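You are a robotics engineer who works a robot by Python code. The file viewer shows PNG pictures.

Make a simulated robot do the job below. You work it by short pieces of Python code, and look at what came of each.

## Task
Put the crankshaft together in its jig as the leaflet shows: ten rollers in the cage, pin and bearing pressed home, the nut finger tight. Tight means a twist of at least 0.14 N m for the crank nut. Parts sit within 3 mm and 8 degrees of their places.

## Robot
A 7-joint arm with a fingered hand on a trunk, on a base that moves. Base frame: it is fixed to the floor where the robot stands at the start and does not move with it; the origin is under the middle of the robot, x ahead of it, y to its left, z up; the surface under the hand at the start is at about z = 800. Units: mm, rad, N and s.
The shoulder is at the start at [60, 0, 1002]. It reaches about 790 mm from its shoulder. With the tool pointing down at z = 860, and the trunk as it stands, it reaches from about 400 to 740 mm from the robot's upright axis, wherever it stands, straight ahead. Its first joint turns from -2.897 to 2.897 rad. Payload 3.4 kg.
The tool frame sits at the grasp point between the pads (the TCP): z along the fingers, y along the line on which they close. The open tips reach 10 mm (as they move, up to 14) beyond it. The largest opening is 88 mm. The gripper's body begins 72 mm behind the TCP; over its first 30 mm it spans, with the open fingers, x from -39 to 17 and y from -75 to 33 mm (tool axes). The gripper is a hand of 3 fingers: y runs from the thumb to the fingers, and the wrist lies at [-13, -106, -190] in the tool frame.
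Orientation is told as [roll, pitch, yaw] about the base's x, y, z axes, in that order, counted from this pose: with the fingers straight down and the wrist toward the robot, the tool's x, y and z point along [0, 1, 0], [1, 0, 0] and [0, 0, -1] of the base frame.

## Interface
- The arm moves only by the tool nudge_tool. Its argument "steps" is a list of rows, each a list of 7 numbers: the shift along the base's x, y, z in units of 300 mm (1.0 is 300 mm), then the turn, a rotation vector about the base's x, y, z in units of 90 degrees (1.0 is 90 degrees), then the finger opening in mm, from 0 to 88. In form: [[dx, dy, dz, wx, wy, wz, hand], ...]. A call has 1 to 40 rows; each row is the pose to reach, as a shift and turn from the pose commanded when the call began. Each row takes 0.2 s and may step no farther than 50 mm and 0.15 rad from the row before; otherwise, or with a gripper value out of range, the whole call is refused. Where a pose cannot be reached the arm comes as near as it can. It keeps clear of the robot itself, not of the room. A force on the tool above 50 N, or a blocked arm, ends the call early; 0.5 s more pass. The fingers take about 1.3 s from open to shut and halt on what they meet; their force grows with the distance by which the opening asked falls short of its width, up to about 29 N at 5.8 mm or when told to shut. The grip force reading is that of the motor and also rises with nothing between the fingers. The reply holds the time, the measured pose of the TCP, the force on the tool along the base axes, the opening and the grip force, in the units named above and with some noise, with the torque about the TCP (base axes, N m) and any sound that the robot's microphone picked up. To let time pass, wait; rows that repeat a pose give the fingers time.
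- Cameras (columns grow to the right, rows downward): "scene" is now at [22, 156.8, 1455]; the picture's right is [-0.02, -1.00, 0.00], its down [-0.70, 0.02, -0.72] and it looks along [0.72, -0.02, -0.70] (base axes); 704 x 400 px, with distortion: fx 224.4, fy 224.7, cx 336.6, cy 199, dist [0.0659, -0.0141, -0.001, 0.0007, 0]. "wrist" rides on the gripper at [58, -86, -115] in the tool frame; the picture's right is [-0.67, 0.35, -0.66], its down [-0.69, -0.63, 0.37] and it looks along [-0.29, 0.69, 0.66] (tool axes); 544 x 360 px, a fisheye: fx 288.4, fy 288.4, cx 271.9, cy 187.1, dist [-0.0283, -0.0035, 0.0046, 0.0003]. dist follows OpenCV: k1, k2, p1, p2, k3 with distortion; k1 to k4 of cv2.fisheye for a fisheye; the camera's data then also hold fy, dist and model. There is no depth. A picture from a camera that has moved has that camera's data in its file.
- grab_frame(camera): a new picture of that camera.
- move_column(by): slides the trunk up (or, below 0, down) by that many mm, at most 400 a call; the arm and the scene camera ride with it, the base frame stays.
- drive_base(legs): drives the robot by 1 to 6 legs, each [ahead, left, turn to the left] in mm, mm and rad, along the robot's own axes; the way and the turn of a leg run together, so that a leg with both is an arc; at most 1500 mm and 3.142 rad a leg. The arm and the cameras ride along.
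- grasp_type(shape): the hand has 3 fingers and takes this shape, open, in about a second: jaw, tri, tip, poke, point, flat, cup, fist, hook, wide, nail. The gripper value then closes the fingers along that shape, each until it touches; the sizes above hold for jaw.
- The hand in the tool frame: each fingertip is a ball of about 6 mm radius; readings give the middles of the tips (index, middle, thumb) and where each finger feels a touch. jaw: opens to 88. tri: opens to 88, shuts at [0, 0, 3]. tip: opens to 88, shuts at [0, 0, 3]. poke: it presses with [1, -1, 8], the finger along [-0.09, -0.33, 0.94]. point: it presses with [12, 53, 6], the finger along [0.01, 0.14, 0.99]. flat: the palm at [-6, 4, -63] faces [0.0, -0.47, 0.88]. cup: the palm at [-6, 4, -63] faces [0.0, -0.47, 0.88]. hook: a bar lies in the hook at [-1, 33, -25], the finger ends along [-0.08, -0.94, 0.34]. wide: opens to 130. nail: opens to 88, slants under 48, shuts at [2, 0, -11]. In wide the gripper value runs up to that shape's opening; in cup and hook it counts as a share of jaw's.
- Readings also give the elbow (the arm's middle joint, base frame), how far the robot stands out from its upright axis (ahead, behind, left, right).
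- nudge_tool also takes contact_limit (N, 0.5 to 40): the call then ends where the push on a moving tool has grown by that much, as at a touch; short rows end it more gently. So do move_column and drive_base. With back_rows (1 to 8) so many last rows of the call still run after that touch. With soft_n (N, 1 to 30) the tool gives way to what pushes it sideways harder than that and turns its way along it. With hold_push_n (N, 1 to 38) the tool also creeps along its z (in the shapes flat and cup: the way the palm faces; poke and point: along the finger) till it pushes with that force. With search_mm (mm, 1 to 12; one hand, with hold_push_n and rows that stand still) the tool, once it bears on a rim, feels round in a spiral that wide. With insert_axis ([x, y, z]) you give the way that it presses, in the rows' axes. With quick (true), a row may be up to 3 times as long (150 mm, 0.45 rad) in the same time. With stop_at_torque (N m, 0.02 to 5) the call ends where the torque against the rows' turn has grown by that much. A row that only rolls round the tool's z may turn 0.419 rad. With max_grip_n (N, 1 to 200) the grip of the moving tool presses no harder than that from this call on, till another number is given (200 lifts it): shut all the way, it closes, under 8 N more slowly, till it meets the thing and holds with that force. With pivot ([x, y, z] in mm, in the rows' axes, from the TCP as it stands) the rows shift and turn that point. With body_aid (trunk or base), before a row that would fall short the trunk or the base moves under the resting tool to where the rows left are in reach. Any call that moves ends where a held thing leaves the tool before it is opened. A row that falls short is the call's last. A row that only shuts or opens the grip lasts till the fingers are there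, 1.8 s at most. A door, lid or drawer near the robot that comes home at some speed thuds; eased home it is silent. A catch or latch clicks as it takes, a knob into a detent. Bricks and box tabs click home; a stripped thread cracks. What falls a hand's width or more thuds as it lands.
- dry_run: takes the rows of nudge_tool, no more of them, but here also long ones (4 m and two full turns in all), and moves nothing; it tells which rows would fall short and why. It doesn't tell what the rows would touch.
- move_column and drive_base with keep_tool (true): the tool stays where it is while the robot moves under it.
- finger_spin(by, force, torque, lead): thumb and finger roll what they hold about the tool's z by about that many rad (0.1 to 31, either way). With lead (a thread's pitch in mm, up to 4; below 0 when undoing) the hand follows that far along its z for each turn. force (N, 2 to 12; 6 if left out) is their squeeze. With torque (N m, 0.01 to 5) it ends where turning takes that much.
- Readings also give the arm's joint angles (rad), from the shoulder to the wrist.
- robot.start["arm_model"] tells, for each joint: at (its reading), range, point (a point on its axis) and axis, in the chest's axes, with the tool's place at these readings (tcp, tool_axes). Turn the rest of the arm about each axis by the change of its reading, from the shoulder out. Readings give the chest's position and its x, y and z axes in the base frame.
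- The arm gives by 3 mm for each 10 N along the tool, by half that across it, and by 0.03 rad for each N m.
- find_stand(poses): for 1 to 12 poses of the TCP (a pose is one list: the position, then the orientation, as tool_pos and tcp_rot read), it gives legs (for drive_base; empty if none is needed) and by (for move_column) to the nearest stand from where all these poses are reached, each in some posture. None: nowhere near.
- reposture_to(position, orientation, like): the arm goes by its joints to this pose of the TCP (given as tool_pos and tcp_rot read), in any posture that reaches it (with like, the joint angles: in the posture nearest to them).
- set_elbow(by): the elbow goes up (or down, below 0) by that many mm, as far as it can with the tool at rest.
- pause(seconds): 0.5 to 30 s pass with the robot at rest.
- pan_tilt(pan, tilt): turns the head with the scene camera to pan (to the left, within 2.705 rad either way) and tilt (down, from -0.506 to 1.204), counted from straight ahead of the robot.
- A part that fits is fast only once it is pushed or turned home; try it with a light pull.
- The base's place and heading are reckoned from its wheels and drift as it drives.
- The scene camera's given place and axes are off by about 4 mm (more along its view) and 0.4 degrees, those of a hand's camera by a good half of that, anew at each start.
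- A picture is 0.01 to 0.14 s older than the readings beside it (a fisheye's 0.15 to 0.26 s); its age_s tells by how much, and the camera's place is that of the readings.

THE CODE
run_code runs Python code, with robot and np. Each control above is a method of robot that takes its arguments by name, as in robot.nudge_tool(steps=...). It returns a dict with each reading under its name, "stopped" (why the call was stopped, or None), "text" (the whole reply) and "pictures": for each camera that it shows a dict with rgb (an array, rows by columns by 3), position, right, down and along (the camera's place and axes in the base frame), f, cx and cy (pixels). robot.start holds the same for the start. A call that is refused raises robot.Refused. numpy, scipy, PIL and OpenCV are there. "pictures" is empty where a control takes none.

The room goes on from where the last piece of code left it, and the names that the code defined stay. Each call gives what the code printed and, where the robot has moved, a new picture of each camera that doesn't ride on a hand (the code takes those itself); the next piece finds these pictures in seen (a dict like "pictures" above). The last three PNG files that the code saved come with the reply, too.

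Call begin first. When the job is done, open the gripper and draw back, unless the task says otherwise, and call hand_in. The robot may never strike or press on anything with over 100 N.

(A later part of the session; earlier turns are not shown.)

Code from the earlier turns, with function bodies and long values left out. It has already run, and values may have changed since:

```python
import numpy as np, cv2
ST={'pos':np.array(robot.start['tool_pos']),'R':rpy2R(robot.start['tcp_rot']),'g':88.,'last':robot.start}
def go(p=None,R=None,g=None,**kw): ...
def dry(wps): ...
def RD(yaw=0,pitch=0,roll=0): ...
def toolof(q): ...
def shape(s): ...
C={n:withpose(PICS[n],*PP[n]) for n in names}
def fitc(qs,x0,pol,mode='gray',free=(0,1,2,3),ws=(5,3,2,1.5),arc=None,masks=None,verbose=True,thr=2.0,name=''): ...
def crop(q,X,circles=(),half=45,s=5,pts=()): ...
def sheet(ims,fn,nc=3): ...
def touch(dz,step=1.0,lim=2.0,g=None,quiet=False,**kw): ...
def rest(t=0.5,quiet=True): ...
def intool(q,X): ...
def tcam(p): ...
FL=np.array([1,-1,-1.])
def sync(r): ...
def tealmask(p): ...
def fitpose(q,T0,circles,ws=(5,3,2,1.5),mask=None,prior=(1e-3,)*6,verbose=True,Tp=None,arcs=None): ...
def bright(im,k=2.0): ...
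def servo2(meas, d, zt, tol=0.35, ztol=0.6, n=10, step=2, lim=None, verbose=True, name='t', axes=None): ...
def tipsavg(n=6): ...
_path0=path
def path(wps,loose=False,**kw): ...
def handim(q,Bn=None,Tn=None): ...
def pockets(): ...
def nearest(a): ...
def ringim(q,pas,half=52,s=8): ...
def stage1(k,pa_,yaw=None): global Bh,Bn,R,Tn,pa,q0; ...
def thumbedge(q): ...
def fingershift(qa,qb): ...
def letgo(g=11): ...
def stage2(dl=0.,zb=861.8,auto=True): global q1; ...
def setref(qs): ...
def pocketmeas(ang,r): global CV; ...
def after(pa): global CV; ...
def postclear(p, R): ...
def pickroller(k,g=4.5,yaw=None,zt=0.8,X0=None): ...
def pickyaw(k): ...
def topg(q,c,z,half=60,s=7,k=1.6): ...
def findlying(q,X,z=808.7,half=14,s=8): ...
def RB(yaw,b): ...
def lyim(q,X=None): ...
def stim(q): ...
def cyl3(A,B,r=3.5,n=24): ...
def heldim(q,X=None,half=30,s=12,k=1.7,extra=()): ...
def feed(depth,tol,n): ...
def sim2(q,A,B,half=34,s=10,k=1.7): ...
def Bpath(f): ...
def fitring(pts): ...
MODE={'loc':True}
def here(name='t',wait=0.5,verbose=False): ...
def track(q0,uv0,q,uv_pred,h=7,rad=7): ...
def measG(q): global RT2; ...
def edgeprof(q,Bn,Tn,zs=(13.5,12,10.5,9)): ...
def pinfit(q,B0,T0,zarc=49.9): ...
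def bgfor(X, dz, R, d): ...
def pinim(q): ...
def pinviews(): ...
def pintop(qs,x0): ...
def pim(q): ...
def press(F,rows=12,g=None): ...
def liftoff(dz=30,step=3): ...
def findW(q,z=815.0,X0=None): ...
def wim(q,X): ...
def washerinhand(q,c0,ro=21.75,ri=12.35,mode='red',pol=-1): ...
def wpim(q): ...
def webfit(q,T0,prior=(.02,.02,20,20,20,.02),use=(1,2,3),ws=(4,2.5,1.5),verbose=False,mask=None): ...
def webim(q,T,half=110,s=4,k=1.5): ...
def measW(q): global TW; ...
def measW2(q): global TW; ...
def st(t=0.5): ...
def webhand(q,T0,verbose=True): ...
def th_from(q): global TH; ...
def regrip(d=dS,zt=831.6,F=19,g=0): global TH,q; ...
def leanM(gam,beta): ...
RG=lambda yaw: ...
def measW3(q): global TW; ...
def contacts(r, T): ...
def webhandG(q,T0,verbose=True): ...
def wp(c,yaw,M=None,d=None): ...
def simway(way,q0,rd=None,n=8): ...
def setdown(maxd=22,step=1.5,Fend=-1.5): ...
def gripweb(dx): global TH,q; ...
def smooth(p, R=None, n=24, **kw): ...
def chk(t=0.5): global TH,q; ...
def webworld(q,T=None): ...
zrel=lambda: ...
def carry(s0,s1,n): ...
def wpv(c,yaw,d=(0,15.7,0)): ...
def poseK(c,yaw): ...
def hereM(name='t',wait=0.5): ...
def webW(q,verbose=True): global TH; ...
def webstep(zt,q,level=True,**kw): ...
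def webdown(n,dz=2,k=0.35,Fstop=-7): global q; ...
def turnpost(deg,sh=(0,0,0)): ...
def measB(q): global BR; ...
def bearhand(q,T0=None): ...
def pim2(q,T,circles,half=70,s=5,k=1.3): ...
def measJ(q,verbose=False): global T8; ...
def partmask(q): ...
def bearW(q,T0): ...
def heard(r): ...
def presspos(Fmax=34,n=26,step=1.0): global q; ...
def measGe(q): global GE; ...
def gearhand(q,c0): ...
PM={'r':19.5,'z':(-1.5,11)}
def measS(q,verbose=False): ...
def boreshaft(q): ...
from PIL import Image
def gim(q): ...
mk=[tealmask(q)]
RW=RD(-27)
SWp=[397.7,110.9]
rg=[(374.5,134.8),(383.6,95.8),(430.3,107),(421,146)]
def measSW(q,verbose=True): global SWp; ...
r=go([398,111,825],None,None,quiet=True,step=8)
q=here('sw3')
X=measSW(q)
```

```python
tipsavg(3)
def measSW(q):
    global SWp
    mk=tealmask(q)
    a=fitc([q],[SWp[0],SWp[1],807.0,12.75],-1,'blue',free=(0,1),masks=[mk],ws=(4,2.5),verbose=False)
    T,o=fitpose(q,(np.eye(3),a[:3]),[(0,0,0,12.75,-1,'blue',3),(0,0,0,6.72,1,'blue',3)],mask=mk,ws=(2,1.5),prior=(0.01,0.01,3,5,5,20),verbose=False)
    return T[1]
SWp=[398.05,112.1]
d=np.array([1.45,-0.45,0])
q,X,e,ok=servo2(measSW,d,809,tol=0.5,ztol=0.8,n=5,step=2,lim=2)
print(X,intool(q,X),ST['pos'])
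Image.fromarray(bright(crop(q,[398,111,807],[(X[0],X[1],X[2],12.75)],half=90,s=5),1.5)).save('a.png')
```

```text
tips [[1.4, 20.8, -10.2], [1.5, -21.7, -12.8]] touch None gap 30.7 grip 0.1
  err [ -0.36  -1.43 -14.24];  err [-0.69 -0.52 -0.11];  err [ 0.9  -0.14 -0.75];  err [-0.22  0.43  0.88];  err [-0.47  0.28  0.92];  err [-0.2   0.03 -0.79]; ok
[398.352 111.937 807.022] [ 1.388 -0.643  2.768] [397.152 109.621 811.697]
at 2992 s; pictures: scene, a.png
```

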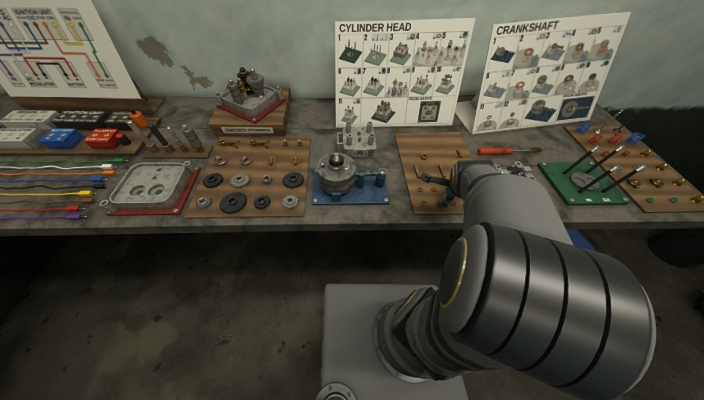

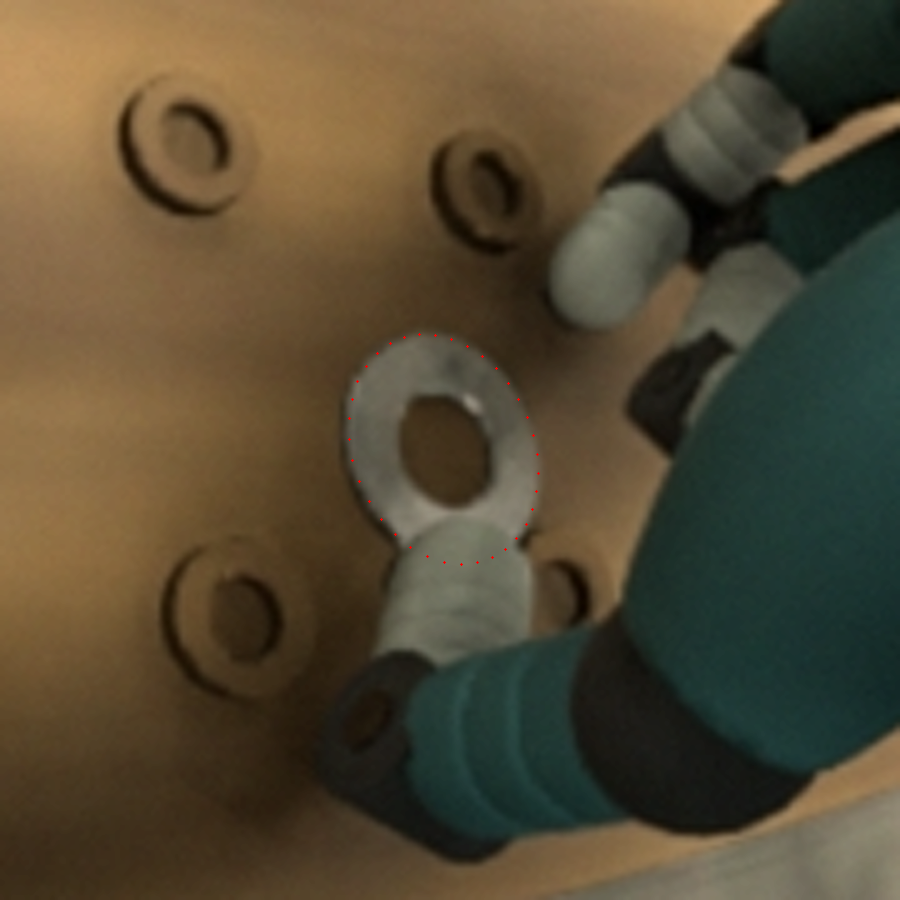

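```python
r=touch(12,step=1,lim=2)
r=rest(0.5);print(r['mean force'],r['fingertips'],r.get('touch'),r['ft_torque'])
q=here('sw4');X=measSW(q);print(X,toolof(q)[0],intool(q,X),ST['pos'])
Image.fromarray(bright(crop(q,[398,111,807],[(X[0],X[1],X[2],12.75)],half=90,s=5),1.5)).save('a.png')
```

```text
stopped=stopped in row 12: the force on the tool changed by as much as was asked; the commanded pose now lies on the row's line, as far along as the tool got | clock=2995.0 | tool_pos=[397.3, 113.7, 801.6] | tcp_rot=[-0.001, -0.001, -0.462] | ft_force=[0.8, 1.0, 0.4] | ft_torque=[-0.02, -0.02, 0.02] | finger_gap=30.5 | grip_force=0.1 {'touch': [[4.2, 17.7, -4.1], None, None], "joints allow a turn about the tool's z of": [3.316, 0.0], 'stops so far': '1, the hardest at 61 N', 'stopped in row 12': "the force on the tool changed by as much as was asked; the commanded pose now lies on the row's line, as far along as the tool got"}
stopped=stopped in row 12: the force on the tool changed by as much as was asked; the commanded pose now lies on the row's line, as far along as the tool got | clock=2995.0 | tool_pos=[397.3, 113.7, 801.6] | tcp_rot=[-0.001, -0.001, -0.462] | ft_force=[0.8, 1.0, 0.4] | ft_torque=[-0.02, -0.02, 0.02] | finger_gap=30.5 | grip_force=0.1 {'touch': [[4.2, 17.7, -4.1], None, None], "joints allow a turn about the tool's z of": [3.316, 0.0], 'stops so far': '1, the hardest at 61 N', 'stopped in row 12': "the force on the tool changed by as much as was asked; the commanded pose now lies on the row's line, as far along as the tool got"}
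[0.18, 0.44, 1.11] [[1.0, 20.4, -10.3], [-7.9, -3.1, -38.8], [1.5, -21.7, -12.8]] [[3.5, 18.6, -3.4], None, None] [0.0, -0.04, 0.02]
[397.658 112.728 807.03 ] [398.188 110.786 801.579] [ 1.504 -1.326 -5.454] [397.903 110.737 801.6  ]
at 2996 s; pictures: scene, a.png
```

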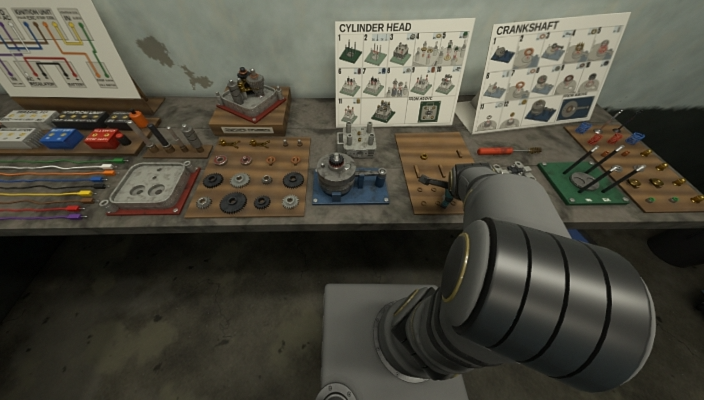

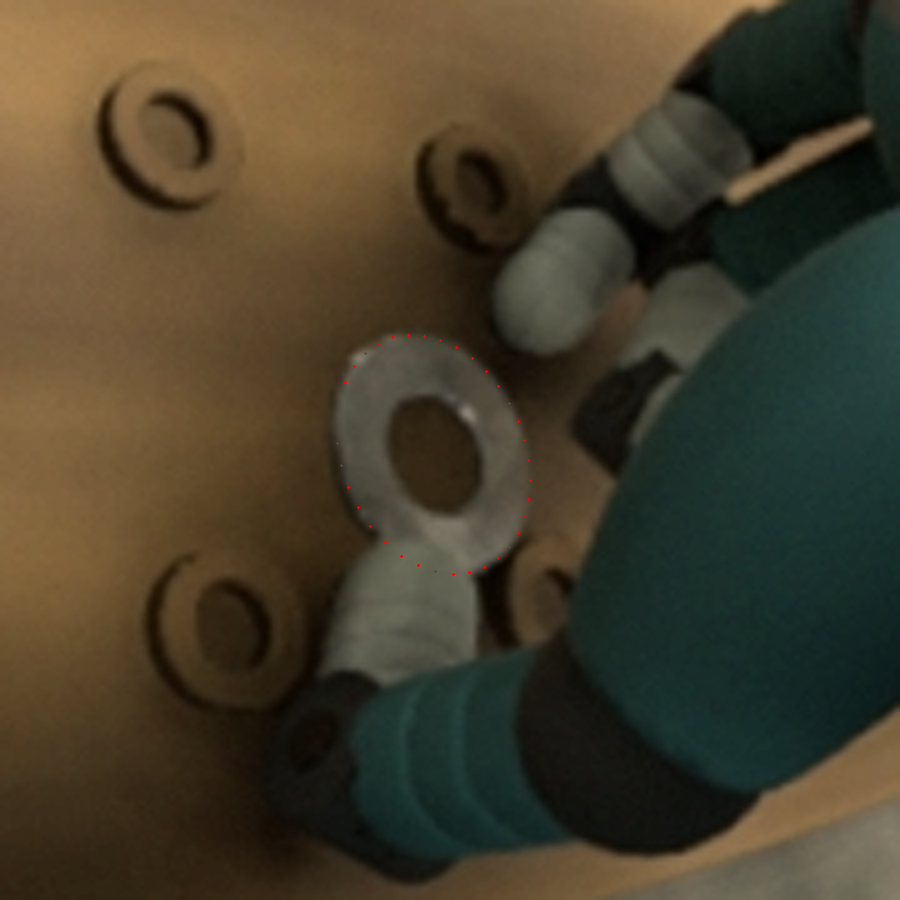

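```python
r=go(ST['pos']+[0,0,18],None,None,step=4,quiet=True)
for g in [34,30,26,22,18]:
    r=go(None,None,float(g),quiet=True);r=rest(0.5);print(g,r['fingertips'],r['finger_gap'])
r=go(None,None,31.,quiet=True);r=rest(0.5);print(r['fingertips'],r['finger_gap'],r['joint angles'])
```

```text
34 [[1.1, 22.6, -9.7], [-7.9, -3.1, -38.8], [0.6, -24.3, -11.0]] 33.9
30 [[1.2, 21.4, -11.5], [-7.7, -2.8, -40.0], [0.6, -21.6, -11.6]] 29.7
26 [[0.3, 18.6, -10.2], [-7.7, -2.8, -40.0], [0.9, -20.4, -12.0]] 27.1
22 [[1.7, 17.2, -10.7], [-7.7, -2.8, -40.0], [0.6, -18.1, -11.9]] 23.2
18 [[2.0, 16.9, -11.3], [-7.7, -2.8, -40.0], [1.7, -16.7, -12.8]] 19.8
[[1.4, 21.7, -11.4], [-7.7, -2.8, -40.0], [1.5, -22.0, -12.2]] 31.5 [0.805, -0.234, 0.38, 2.374, -0.223, 0.368, 0.463]
at 3006 s; pictures: scene
```

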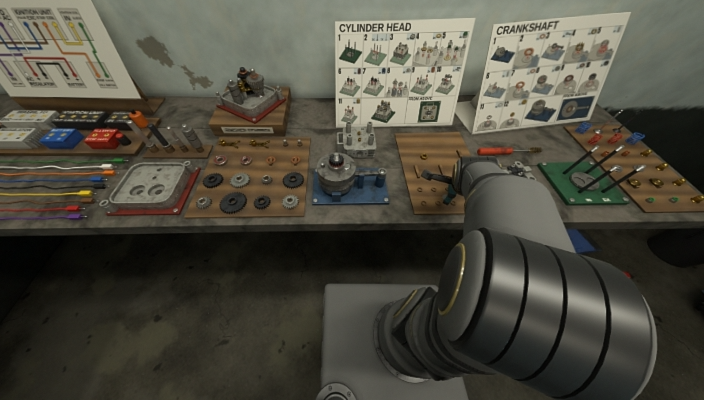

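```python
d=np.array([1.3,-0.7,0])
q,X,e,ok=servo2(measSW,d,807,tol=0.55,ztol=1.2,n=5,step=2,lim=2)
print(X,intool(q,X),ST['pos'])
r=touch(9,step=1,lim=2,quiet=True)
r=_path0([(None,None,None)],hold=4,hold_push_n=3,quiet=True)
r=rest(0.5);print(r['mean force'],r['fingertips'],r.get('touch'),r['ft_torque'])
q=here('sw4');X=measSW(q);print(X,toolof(q)[0],intool(q,X),ST['pos'])
Image.fromarray(bright(crop(q,[398,111,807],[(X[0],X[1],X[2],12.75)],half=90,s=5),1.5)).save('a.png')
```

```text
err [  0.1    0.51 -11.56];  err [0.47 0.57 0.61];  err [ 0.29 -2.   -1.32];  err [ 0.07  0.24 -0.38]; ok
[398.662 111.421 806.996] [ 1.546 -0.743  0.384] [398.586 110.397 807.661]
stopped=stopped in row 8: the force on the tool changed by as much as was asked; the commanded pose now lies on the row's line, as far along as the tool got | clock=3012.7 | tool_pos=[398.0, 112.9, 801.3] | tcp_rot=[0.002, -0.002, -0.463] | ft_force=[0.2, -0.2, 1.9] | ft_torque=[-0.01, -0.07, 0.0] | finger_gap=31.5 | grip_force=0.1 {'touch': [[3.8, 19.1, -3.9], None, None], "joints allow a turn about the tool's z of": [3.316, 0.0], 'stops so far': '1, the hardest at 61 N', 'stopped in row 8': "the force on the tool changed by as much as was asked; the commanded pose now lies on the row's line, as far along as the tool got"}
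[0.72, -0.36, 2.67] [[0.8, 22.4, -11.8], [-7.7, -2.8, -40.0], [1.5, -22.0, -12.2]] [[3.0, 19.0, -4.0], None, None] [-0.01, -0.08, 0.0]
[398.228 111.968 807.045] [398.514 110.2   801.413] [ 1.45  -1.029 -5.636] [398.401 110.136 801.3  ]
at 3015 s; pictures: scene, a.png
```

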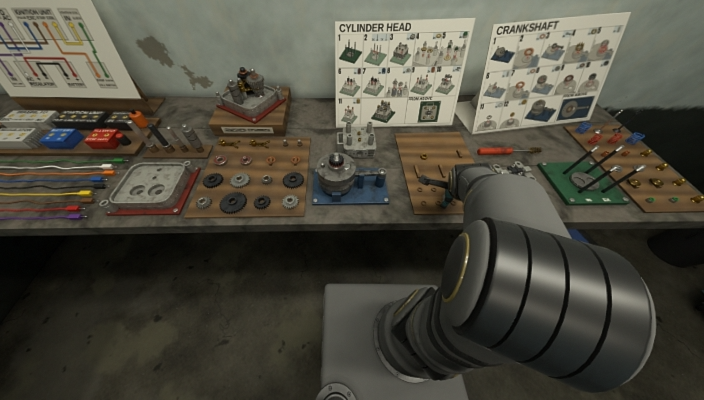

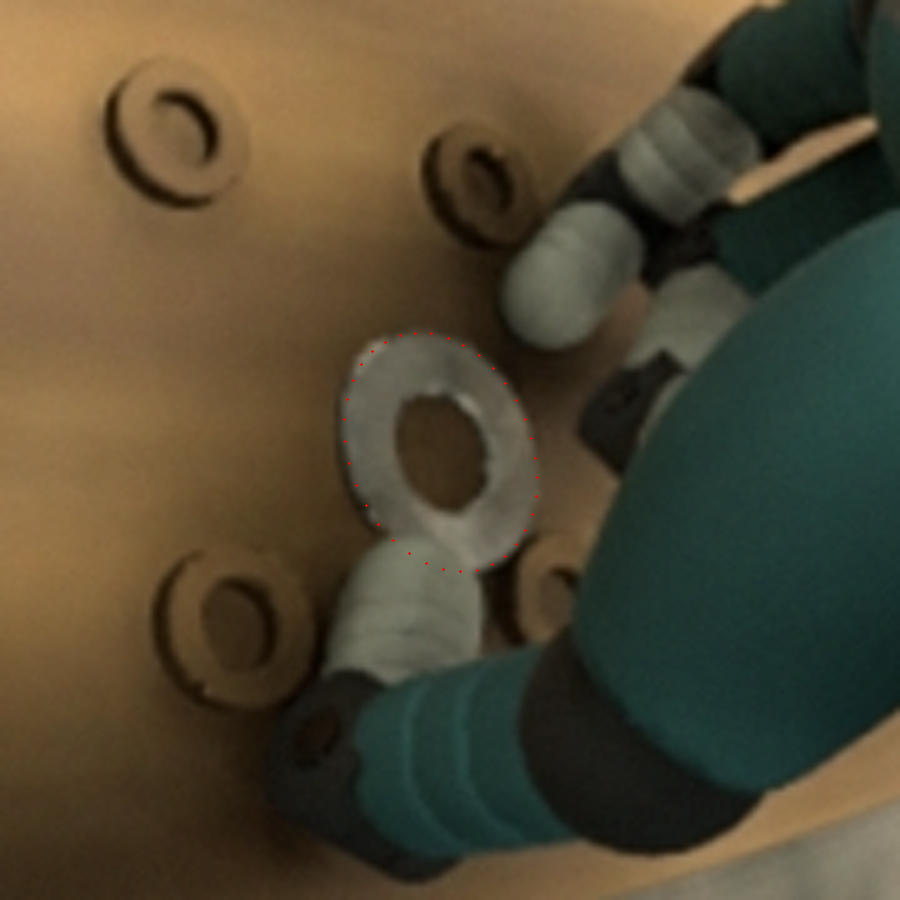

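```python
r=_path0([(None,None,0.)],hold=6,hold_push_n=3,max_grip_n=5,quiet=True)
r=rest(0.5);print(r['mean force'],r['fingertips'],r.get('touch'),r['finger_gap'],r['grip_force'],r['tool_pos'])
q=here('sw5');X=measSW(q);print(X,toolof(q)[0],intool(q,X),ST['pos'])
Image.fromarray(bright(crop(q,[398,111,807],[(X[0],X[1],X[2],12.75)],half=90,s=5),1.5)).save('a.png')
```

```text
[-0.19, 0.17, 3.26] [[2.2, 14.8, -9.5], [-6.5, -2.0, -47.8], [1.6, -18.7, -11.4]] [[2.6, 12.7, -5.4], None, [1.4, -13.8, -5.7]] 20.0 5.2 [398.0, 113.2, 801.3]
[398.361 112.53  807.018] [398.744 110.339 801.4  ] [ 1.783 -1.313 -5.621] [398.601 110.235 801.2  ]
at 3019 s; pictures: scene, a.png
```

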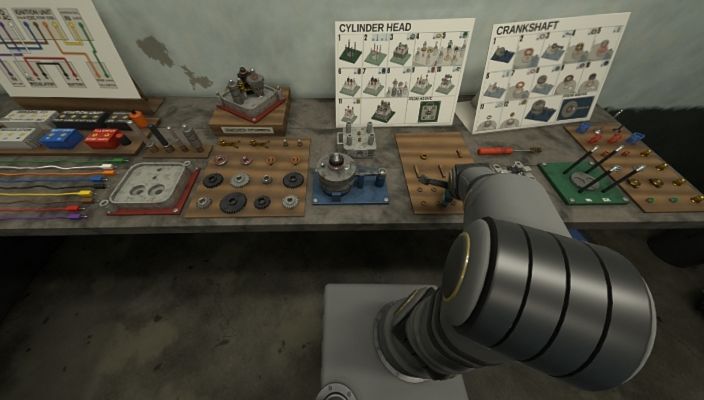

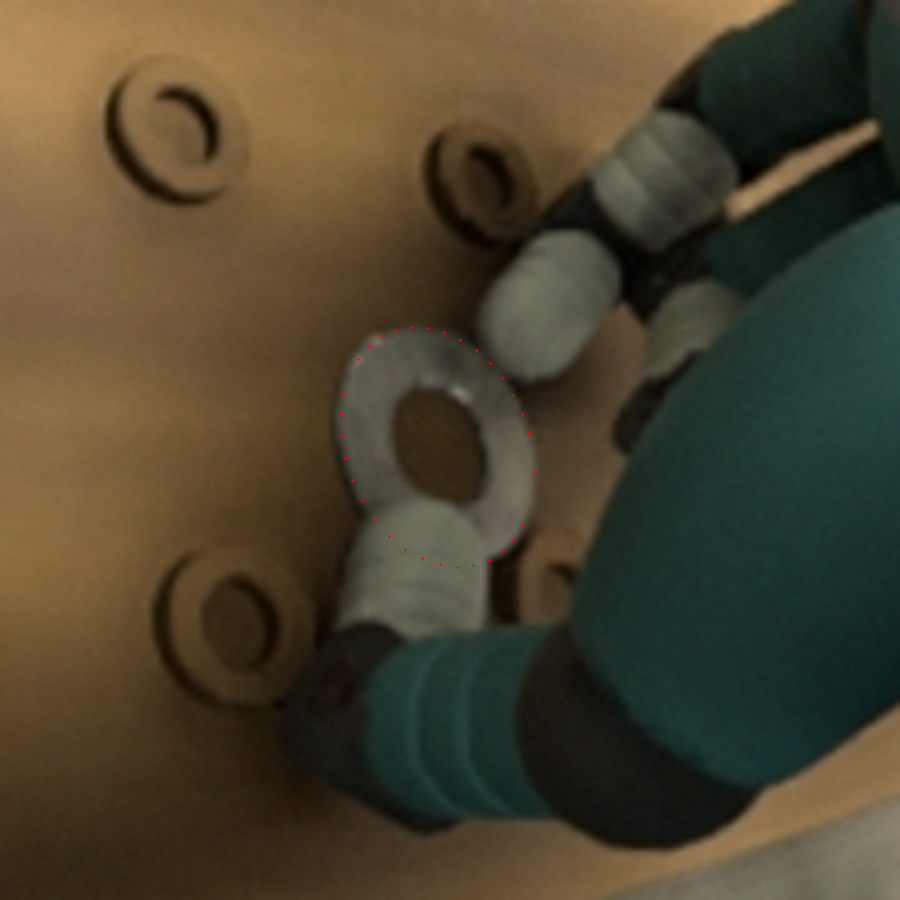

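```python
r=_path0([(ST['pos']+[0,0,8],None,None)],step=2,quiet=True)
r=rest(0.5);print(r['mean force'],r['fingertips'],r.get('touch'),r['finger_gap'],r['grip_force'],r['tool_pos'])
q=here('sw6')
def swin(q,c0=(1.8,-1.3,-5.6)):
    T,o=fitpose(tcam(q),(np.eye(3),np.array(c0)*FL),[(0,0,0,12.75,-1,'blue',3),(0,0,0,6.72,1,'blue',3)],mask=tealmask(q),ws=(4,2.5,1.5),prior=(0.02,0.02,0.3,0.05,0.05,20))
    return T
T=swin(q);print(T[1]*FL,T[0][:,2]*FL)
Image.fromarray(pim2(tcam(q),T,[(0,0,0,12.75),(0,0,0,6.72)],half=80,s=5,k=1.5)).save('a.png')
```

```text
[0.38, 0.1, -0.29] [[2.2, 14.8, -9.5], [-6.3, -3.5, -44.9], [1.6, -18.7, -11.4]] [[3.2, 11.7, -4.4], None, [2.7, -14.1, -4.5]] 19.3 2.9 [397.8, 113.2, 809.5]
pose t [2.123 0.195 4.184] rot deg [ 1.034  0.784 -0.   ] [57, 48] 0.22
[ 2.123 -0.195 -4.184] [ 0.014  0.018 -1.   ]
at 3021 s; pictures: scene, a.png
```

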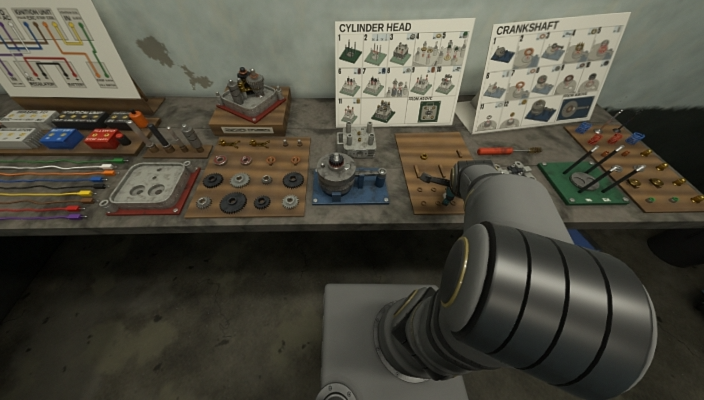

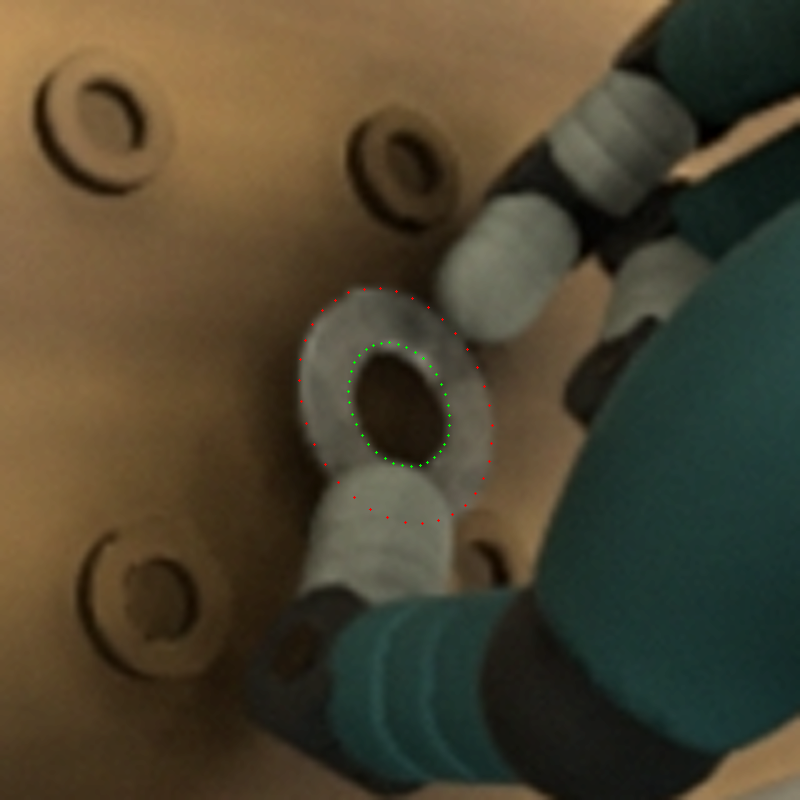

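```python
for i in range(3):
    r=rest(3);print(r['fingertips'],r.get('touch'),r['finger_gap'],r['grip_force'])
    q=here('sw6');T=swin(q,T[1]*FL)
r=_path0([(ST['pos']+[0,0,10],None,None),(ST['pos']+[0,0,0],None,None),(ST['pos']+[0,0,10],None,None),(ST['pos']+[0,0,2],None,None)],step=10,quiet=True)
r=rest(1);print(r['fingertips'],r.get('touch'),r['finger_gap'],r['grip_force'])
q=here('sw6');T=swin(q,T[1]*FL)
Image.fromarray(pim2(tcam(q),T,[(0,0,0,12.75),(0,0,0,6.72)],half=80,s=5,k=1.5)).save('a.png')
```

```text
[[2.2, 14.8, -9.5], [-6.3, -3.5, -44.9], [1.6, -18.7, -11.4]] [[2.9, 11.7, -5.8], None, [2.7, -14.2, -5.2]] 19.3 3.3
pose t [ 1.875 -0.166  3.65 ] rot deg [ 0.61   0.677 -0.   ] [55, 50] 0.26
[[2.2, 14.8, -9.5], [-6.3, -3.5, -44.9], [1.6, -18.7, -11.4]] [[3.0, 12.0, -5.0], None, [2.2, -13.5, -5.0]] 19.3 3.2
pose t [ 1.878 -0.199  3.662] rot deg [0.851 1.143 0.   ] [57, 48] 0.23
[[2.2, 14.8, -9.5], [-6.3, -3.5, -44.9], [1.6, -18.7, -11.4]] [[3.2, 12.1, -5.2], None, [3.4, -13.5, -5.1]] 19.3 3.2
pose t [ 1.82  -0.266  3.483] rot deg [ 0.305  0.674 -0.   ] [55, 48] 0.23
[[2.2, 14.8, -9.5], [-6.3, -3.5, -44.9], [1.6, -18.7, -11.4]] [[3.5, 12.0, -5.2], None, [3.4, -13.2, -6.1]] 19.3 3.3
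pose t [2.255 0.4   4.423] rot deg [2.021 0.463 0.   ] [57, 44] 0.23
at 3034 s; pictures: scene, a.png
```

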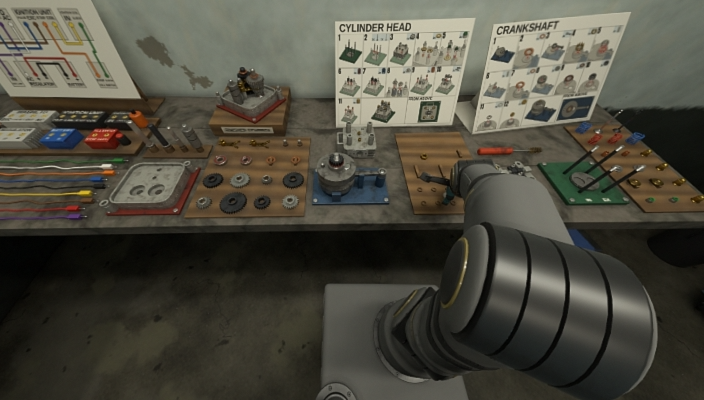

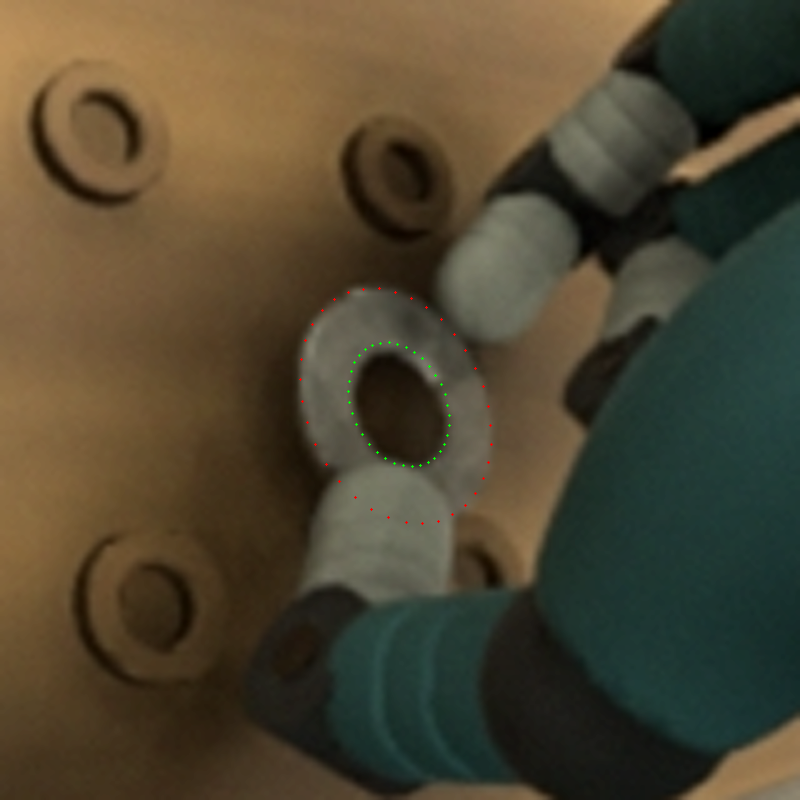

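```python
dW=np.array([2.6,-0.9,-5.2])
dry([([400,112,900],RW,None),([430,180,965],RD(-5),None),([430,300,975],RD(15),None),([378,422,965],RD(30),None),([375,424,912],RD(30),None)])
```

```text
every row is in reach
fingertips at the last pose, as now bent (base frame): [[384.0, 435.0, 921.0], [373.0, 419.0, 956.0], [356.0, 419.0, 922.0]]
at 3034 s; pictures: scene
```

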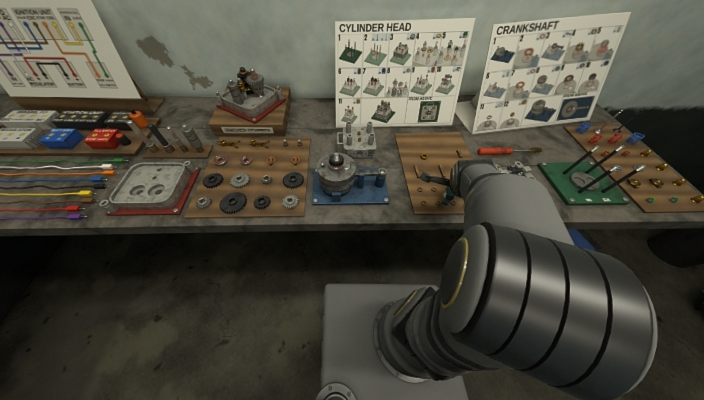

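```python
r=smooth([420,150,850],RD(-15),n=14);print(r['stopped'],r['finger_gap'],r['grip_force'],r['joint angles'])
r=smooth([430,230,965],RD(5),n=20);print(r['stopped'],r['finger_gap'],r['grip_force'],r['joint angles'])
r=smooth([378,422,965],RD(30),n=24);print(r['stopped'],r['finger_gap'],r['grip_force'],r['joint angles'])
r=rest(0.5);print(r['text'])
PM.update(r=13.5,z=(-6,-3))
q=here('sw7');T=swin(q,dW);print(T[1]*FL)
S=measS(q,True);print(S,toolof(q)[0],intool(q,S))
Image.fromarray(q['rgb']).resize((1088,720),Image.LANCZOS).save('b.png')
```

```text
None 19.3 2.8 [0.637, -0.227, 0.298, 2.264, -0.075, 0.456, 0.216]
None 18.9 2.8 [0.431, -0.26, 0.23, 1.923, 0.12, 0.833, -0.103]
None 18.9 3.0 [0.199, -0.216, 0.499, 1.866, 0.119, 0.824, -0.028]
clock: 3047.4
tool_pos: [375.4, 423.6, 963.6]
tcp_rot: [-0.003, 0.002, 0.522]
ft_force: [0.3, -0.1, -0.5]
mean force: [0.01, -0.01, -0.19]
ft_torque: [0.03, -0.01, -0.01]
finger_gap: 18.9
grip_force: 2.9
shape: nail
fingertips: [[2.2, 14.8, -9.5], [-6.3, -3.5, -44.9], [1.6, -18.7, -11.4]]
touch: [[2.6, 11.9, -5.4], -, [4.8, -13.9, -4.9]]
joint angles: [0.199, -0.216, 0.499, 1.866, 0.119, 0.824, -0.028]
elbow: [19.8, 206.1, 1153.1]
trunk travel left (down, up): [-364.0, 226.0]
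robot x, y, heading: [-12.3, 176.6, 0.22]
stands out: [482.0, 275.0, 279.0, 271.0]
chest position: [-12.9, 179.2, 889.8]
chest axes: [[0.9755, 0.2202, 0.0006], [-0.2202, 0.9755, -0.0007], [-0.0007, 0.0006, 1.0]]
head pan, tilt: [0.0, 0.949]
stops so far: 1, the hardest at 61 N
pose t [3.739 3.076 7.657] rot deg [ 2.393 -3.882  0.   ] [32, 54] 0.21
[ 3.739 -3.076 -7.657]
pose t [374.93  424.003 888.95 ] rot deg [ 0.016 -0.011  0.   ] [48, 39, 5] 0.13
[374.93  424.003 917.   ] [377.734 420.948 962.798] [ 4.167 -0.844 45.789]
at 3048 s; pictures: scene, b.png
```

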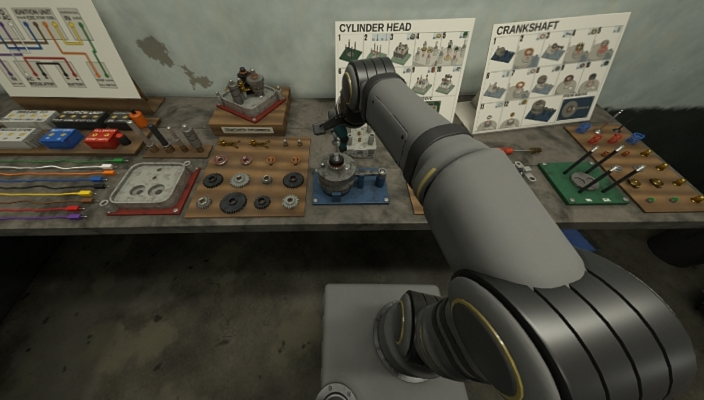

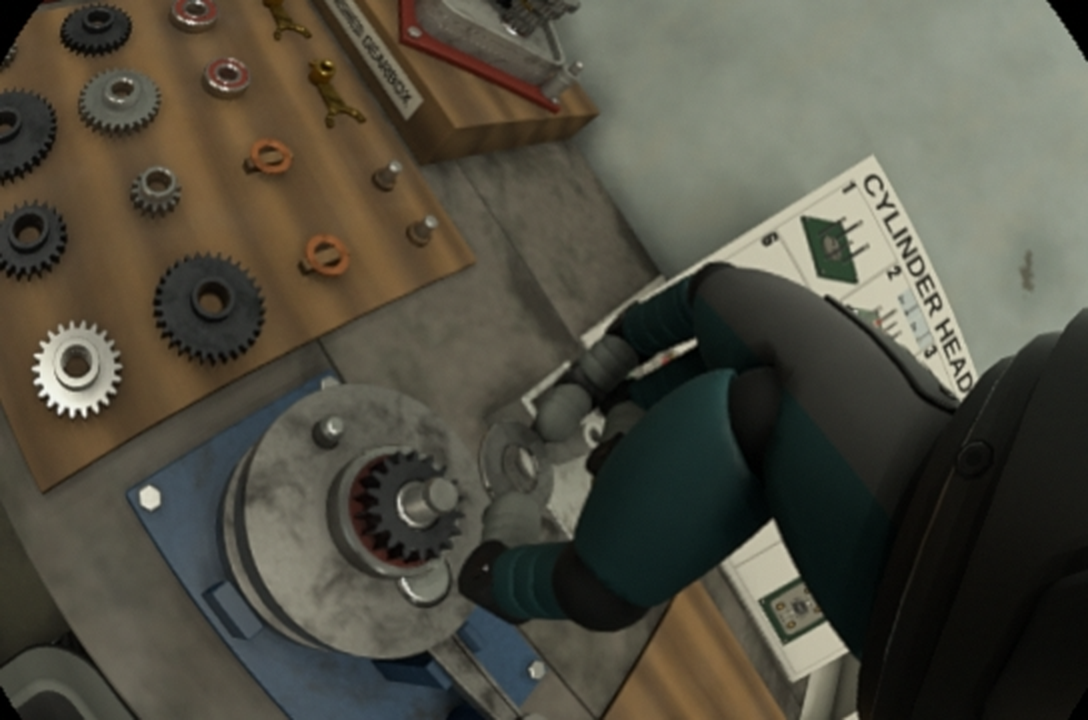

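```python
T0=(np.eye(3),dW*FL);cs=[(0,0,0,12.75),(0,0,0,6.72)]
ims=[pim2(tcam(C['sw6']),T0,cs,half=45,s=6,k=1.6),pim2(tcam(C['sw7']),T0,cs,half=45,s=6,k=1.8)]
d=np.array([dW[0],dW[1],0])
q,X,e,ok=servo2(measS,d,941,tol=0.6,ztol=1.2,n=4,step=4,lim=2)
ims.append(pim2(tcam(q),T0,cs,half=45,s=6,k=1.8));sheet(ims,'a.png',3)
tipsavg(4)
```

```text
err [ -0.72   1.22 -21.8 ];  err [ 0.51  0.74 -1.94];  err [-0.46  0.21 -0.46]; ok
tips [[2.2, 14.8, -9.5], [1.6, -18.7, -11.4]] touch [[2.6, 12.5, -4.8], [4.1, -14.1, -5.2]] gap 18.9 grip 3.4
at 3054 s; pictures: scene, a.png
```

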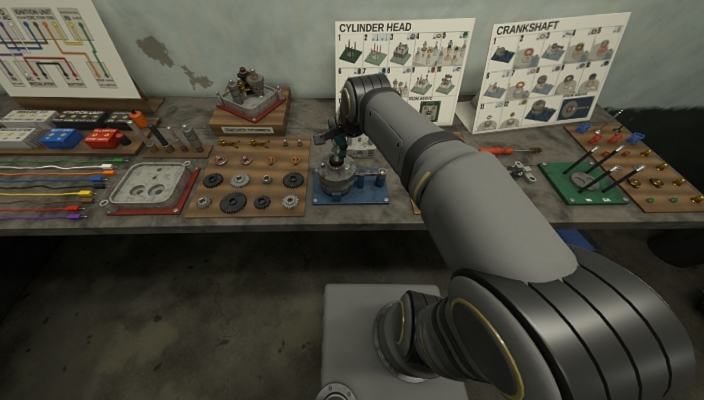

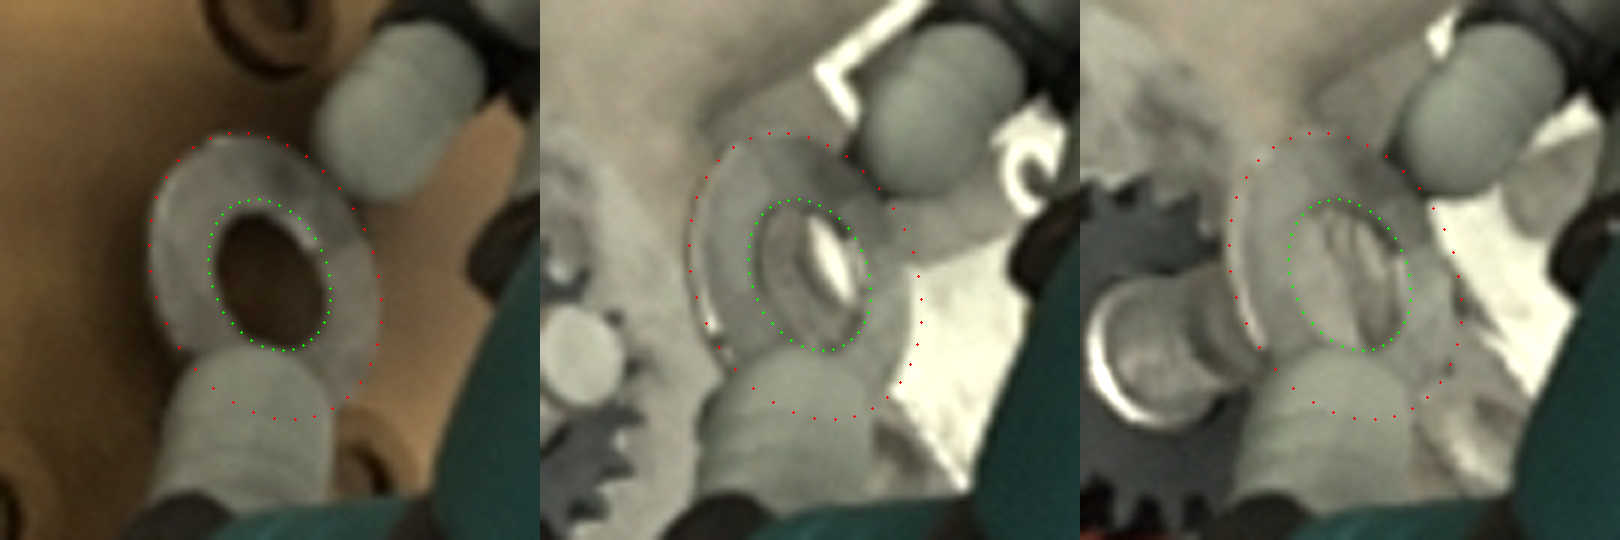

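```python
d=np.array([2.8,-0.9,0])
q,X,e,ok=servo2(measS,d,932.5,tol=0.45,ztol=1.0,n=6,step=2,lim=1.5)
ims=[pim2(tcam(q),T0,cs,half=45,s=6,k=1.6)];print(X,intool(q,X))
if ok:
    r=go(ST['pos']+[0,0,-7],None,None,step=1,contact_limit=1.5,quiet=True)
    r=rest(0.5);print(r['mean force'],r.get('touch'),r['finger_gap'],r['grip_force'])
    q=here('t');X=measS(q);print(toolof(q)[0],intool(q,X));ims.append(pim2(tcam(q),T0,cs,half=45,s=6,k=1.6))
sheet(ims,'a.png',2)
```

```text
err [-0.33  0.06 -8.96];  err [-0.1  -0.6  -0.14];  err [ 0.33 -0.23  0.11]; ok
[375.194 424.561 917.   ] [ 2.478 -0.696 15.386]
stopped=stopped in row 7: the force on the tool changed by as much as was asked; the commanded pose now lies on the row's line, as far along as the tool got | clock=3059.2 | tool_pos=[375.3, 424.6, 927.6] | tcp_rot=[-0.003, 0.002, 0.522] | ft_force=[0.7, 0.7, -0.2] | ft_torque=[-0.02, -0.01, 0.03] | finger_gap=19.4 | grip_force=3.3 {'touch': [[2.6, 12.3, -4.6], None, [4.0, -13.4, -5.3]], "joints allow a turn about the tool's z of": [1.92, -2.269], 'stops so far': '1, the hardest at 61 N', 'stopped in row 7': "the force on the tool changed by as much as was asked; the commanded pose now lies on the row's line, as far along as the tool got"}
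[0.06, -0.09, 0.58] [[2.8, 12.2, -5.1], None, [3.9, -13.0, -5.3]] 19.4 3.0
[376.726 421.247 927.249] [ 3.689 -0.482 10.235]
at 3060 s; pictures: scene, a.png
```

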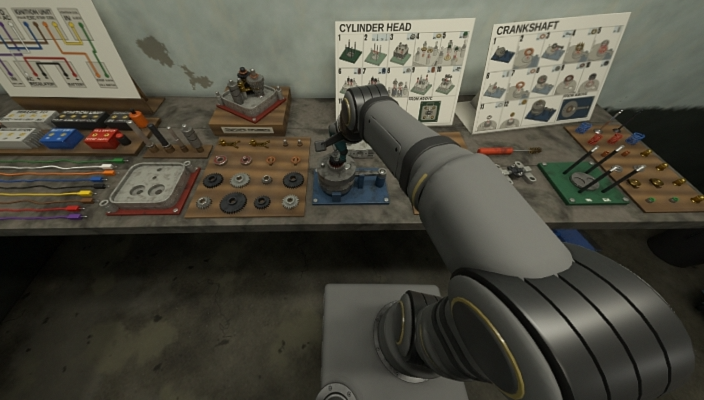

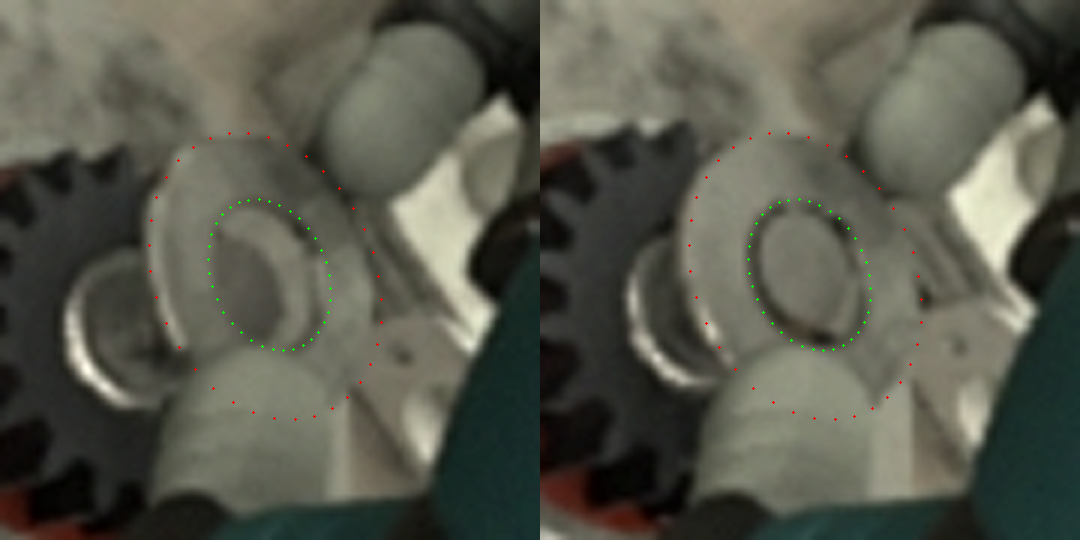

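```python
ims=[]
for i in range(4):
    X=measS(q);t,R=toolof(q);e=X-(t+R@np.array([3.2,-0.7,0]));e[2]=0
    dz=max(-4,914.6-t[2])
    r=go(ST['pos']+0.6*e+[0,0,dz],None,None,step=1,contact_limit=2.5,quiet=True,loose=True)
    r=rest(0.5);print(r['mean force'],r.get('touch'),r['finger_gap'],r['grip_force'])
    q=here('t');X=measS(q);print(toolof(q)[0],intool(q,X));ims.append(pim2(tcam(q),T0,cs,half=45,s=5,k=1.6))
    if toolof(q)[0][2]<915.2 or r['mean force'][2]>2 or not r.get('touch'):break
sheet(ims,'a.png',4)
```

```text
stopped=stopped in row 4: the force on the tool changed by as much as was asked; the commanded pose now lies on the row's line, as far along as the tool got | clock=3061.8 | tool_pos=[375.1, 424.6, 927.4] | tcp_rot=[-0.003, 0.002, 0.52] | ft_force=[1.0, 0.0, -0.1] | ft_torque=[0.04, 0.0, 0.0] | finger_gap=19.4 | grip_force=3.1 {'touch': [[3.3, 12.2, -4.4], None, [4.2, -14.4, -5.5]], "joints allow a turn about the tool's z of": [1.92, -2.269], 'stops so far': '1, the hardest at 61 N', 'stopped in row 4': "the force on the tool changed by as much as was asked; the commanded pose now lies on the row's line, as far along as the tool got"}
[0.9, -0.57, -0.57] [[2.5, 12.6, -5.5], None, [3.3, -13.3, -5.8]] 19.4 2.7
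[376.361 421.457 927.134] [ 3.473 -0.5   10.122]
[1.16, -0.28, 0.34] [[2.9, 11.4, -5.0], None, [4.7, -14.6, -5.0]] 19.3 2.8
[376.18  421.637 922.499] [ 3.357 -0.506  5.491]
[2.19, -1.44, 0.41] [[2.4, 11.5, -5.1], None, [2.5, -13.6, -5.6]] 19.4 4.9
[375.529 423.466 918.235] [ 2.25  -1.072  1.23 ]
[0.17, 0.02, -0.58] [[2.3, 11.7, -5.0], None, [3.9, -14.1, -4.9]] 20.4 2.9
[377.763 421.376 914.16 ] [ 3.634 -1.826 -2.848]
at 3071 s; pictures: scene, a.png
```

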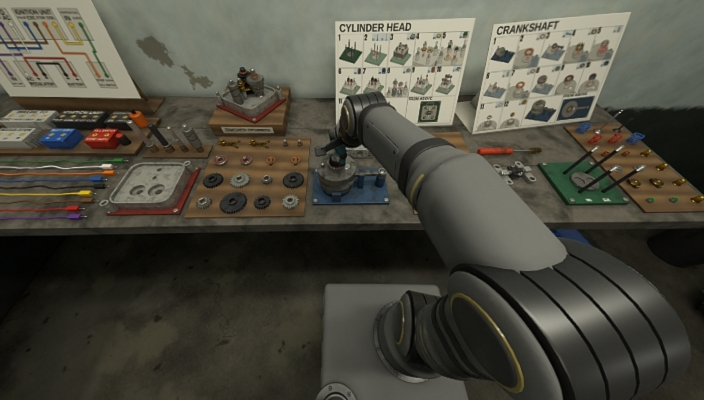

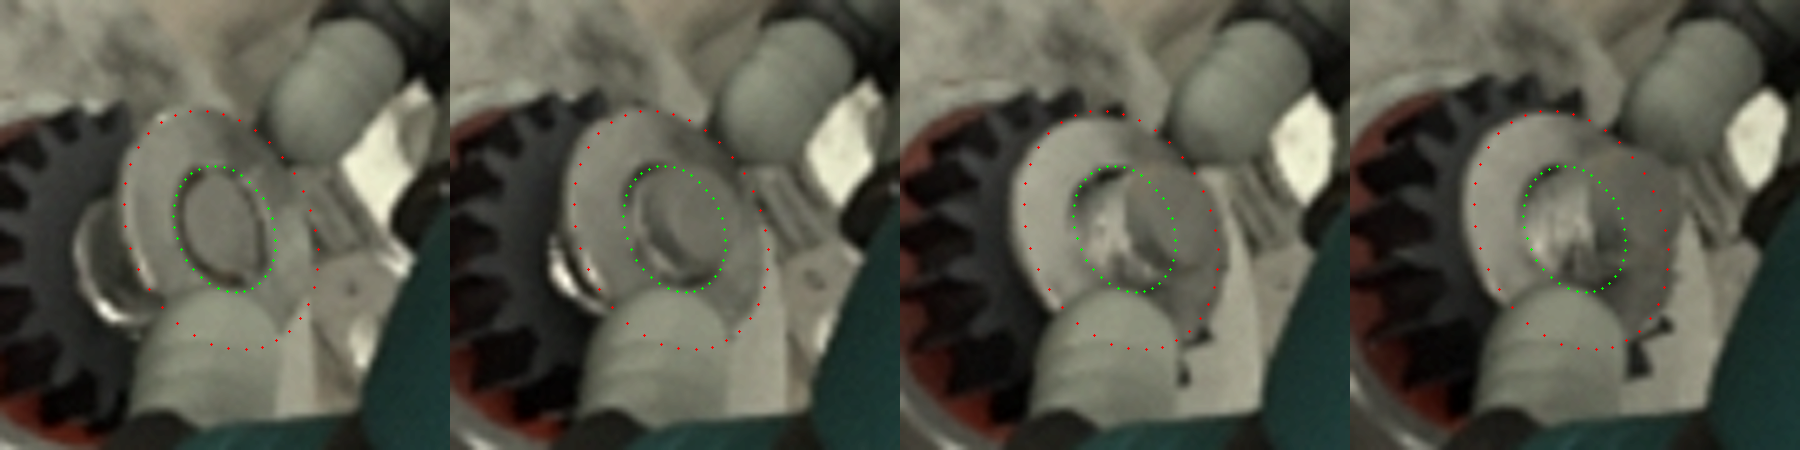

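```python
r=go(ST['pos']+[0,0,0.5],None,38.,quiet=True,hold=3);r=rest(0.5);print(r['mean force'],r.get('touch'),r['finger_gap'])
r=go(ST['pos']+[0,0,32],None,None,step=5,quiet=True,contact_limit=4)
PM['r']=0.1
def wim(q,zt=919):
    s=measS(q);print(s)
    return bright(crop(q,[s[0],s[1],919],[(s[0],s[1],zt,12.75),(s[0],s[1],917,18.5),(s[0],s[1],932.5,4.9)],half=45,s=6),1.5)
ims=[wim(here('x1'))]
r=go([390,445,965],None,None,quiet=True);ims.append(wim(here('x2')))
r=go([385,440,965],RD(-10),None,quiet=True);ims.append(wim(here('x3')))
sheet(ims,'a.png',3)
```

```text
[0.2, 0.2, -0.28] None 38.3
[373.643 424.731 917.   ]
[374.217 424.664 917.   ]
[374.983 425.354 917.   ]
at 3079 s; pictures: scene, a.png
```

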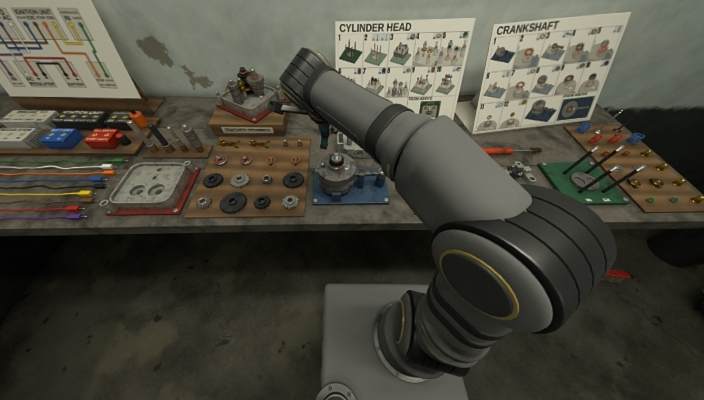

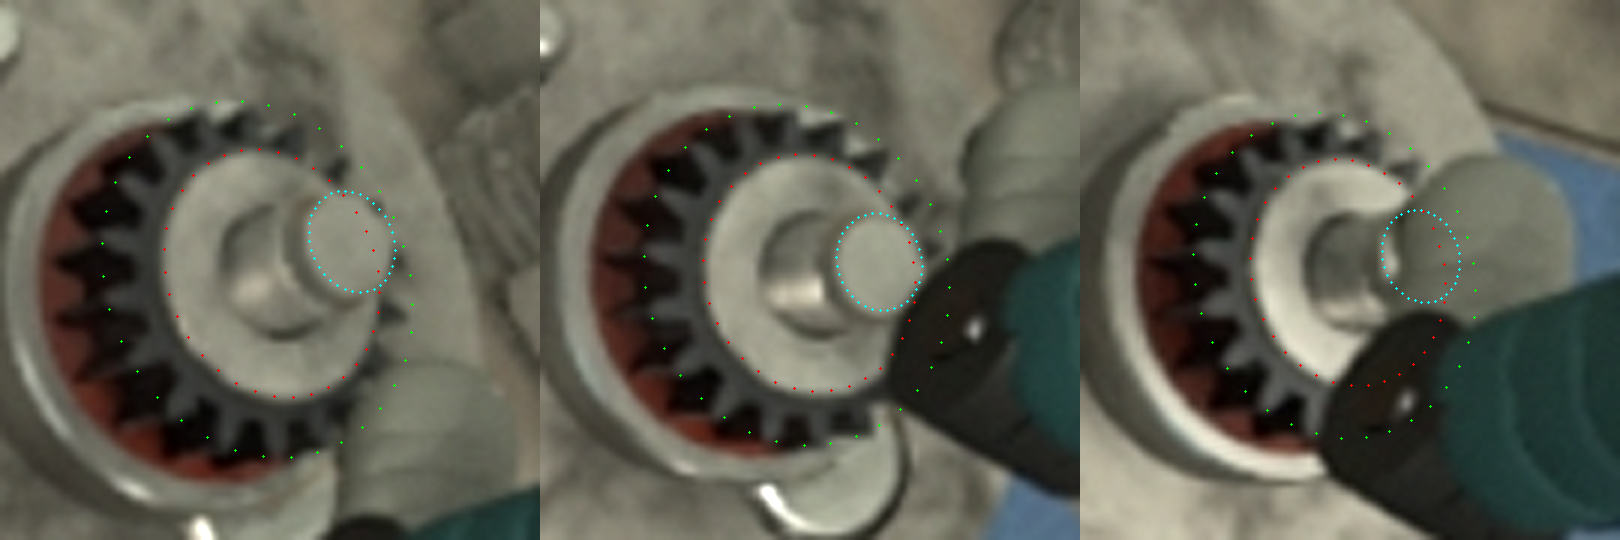

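```python
r=path([([430,320,980],RD(10),None),([530,200,930],RD(0),None)],quiet=True)
r=shape('tip');r=go(None,None,50.,quiet=True)
r=go([560,185,870],RD(0),None,quiet=True);q=here('n0');print(r['joint angles'],toolof(q)[0])
Image.fromarray(topg(q,[548,175],814.7,half=30,s=14)).save('a.png')
Image.fromarray(q['rgb']).resize((1088,720),Image.LANCZOS).save('b.png')
```

```text
[0.403, 0.291, 0.169, 1.625, -0.042, 0.585, -0.012] [562.424 186.458 867.247]
at 3085 s; pictures: scene, a.png, b.png
```

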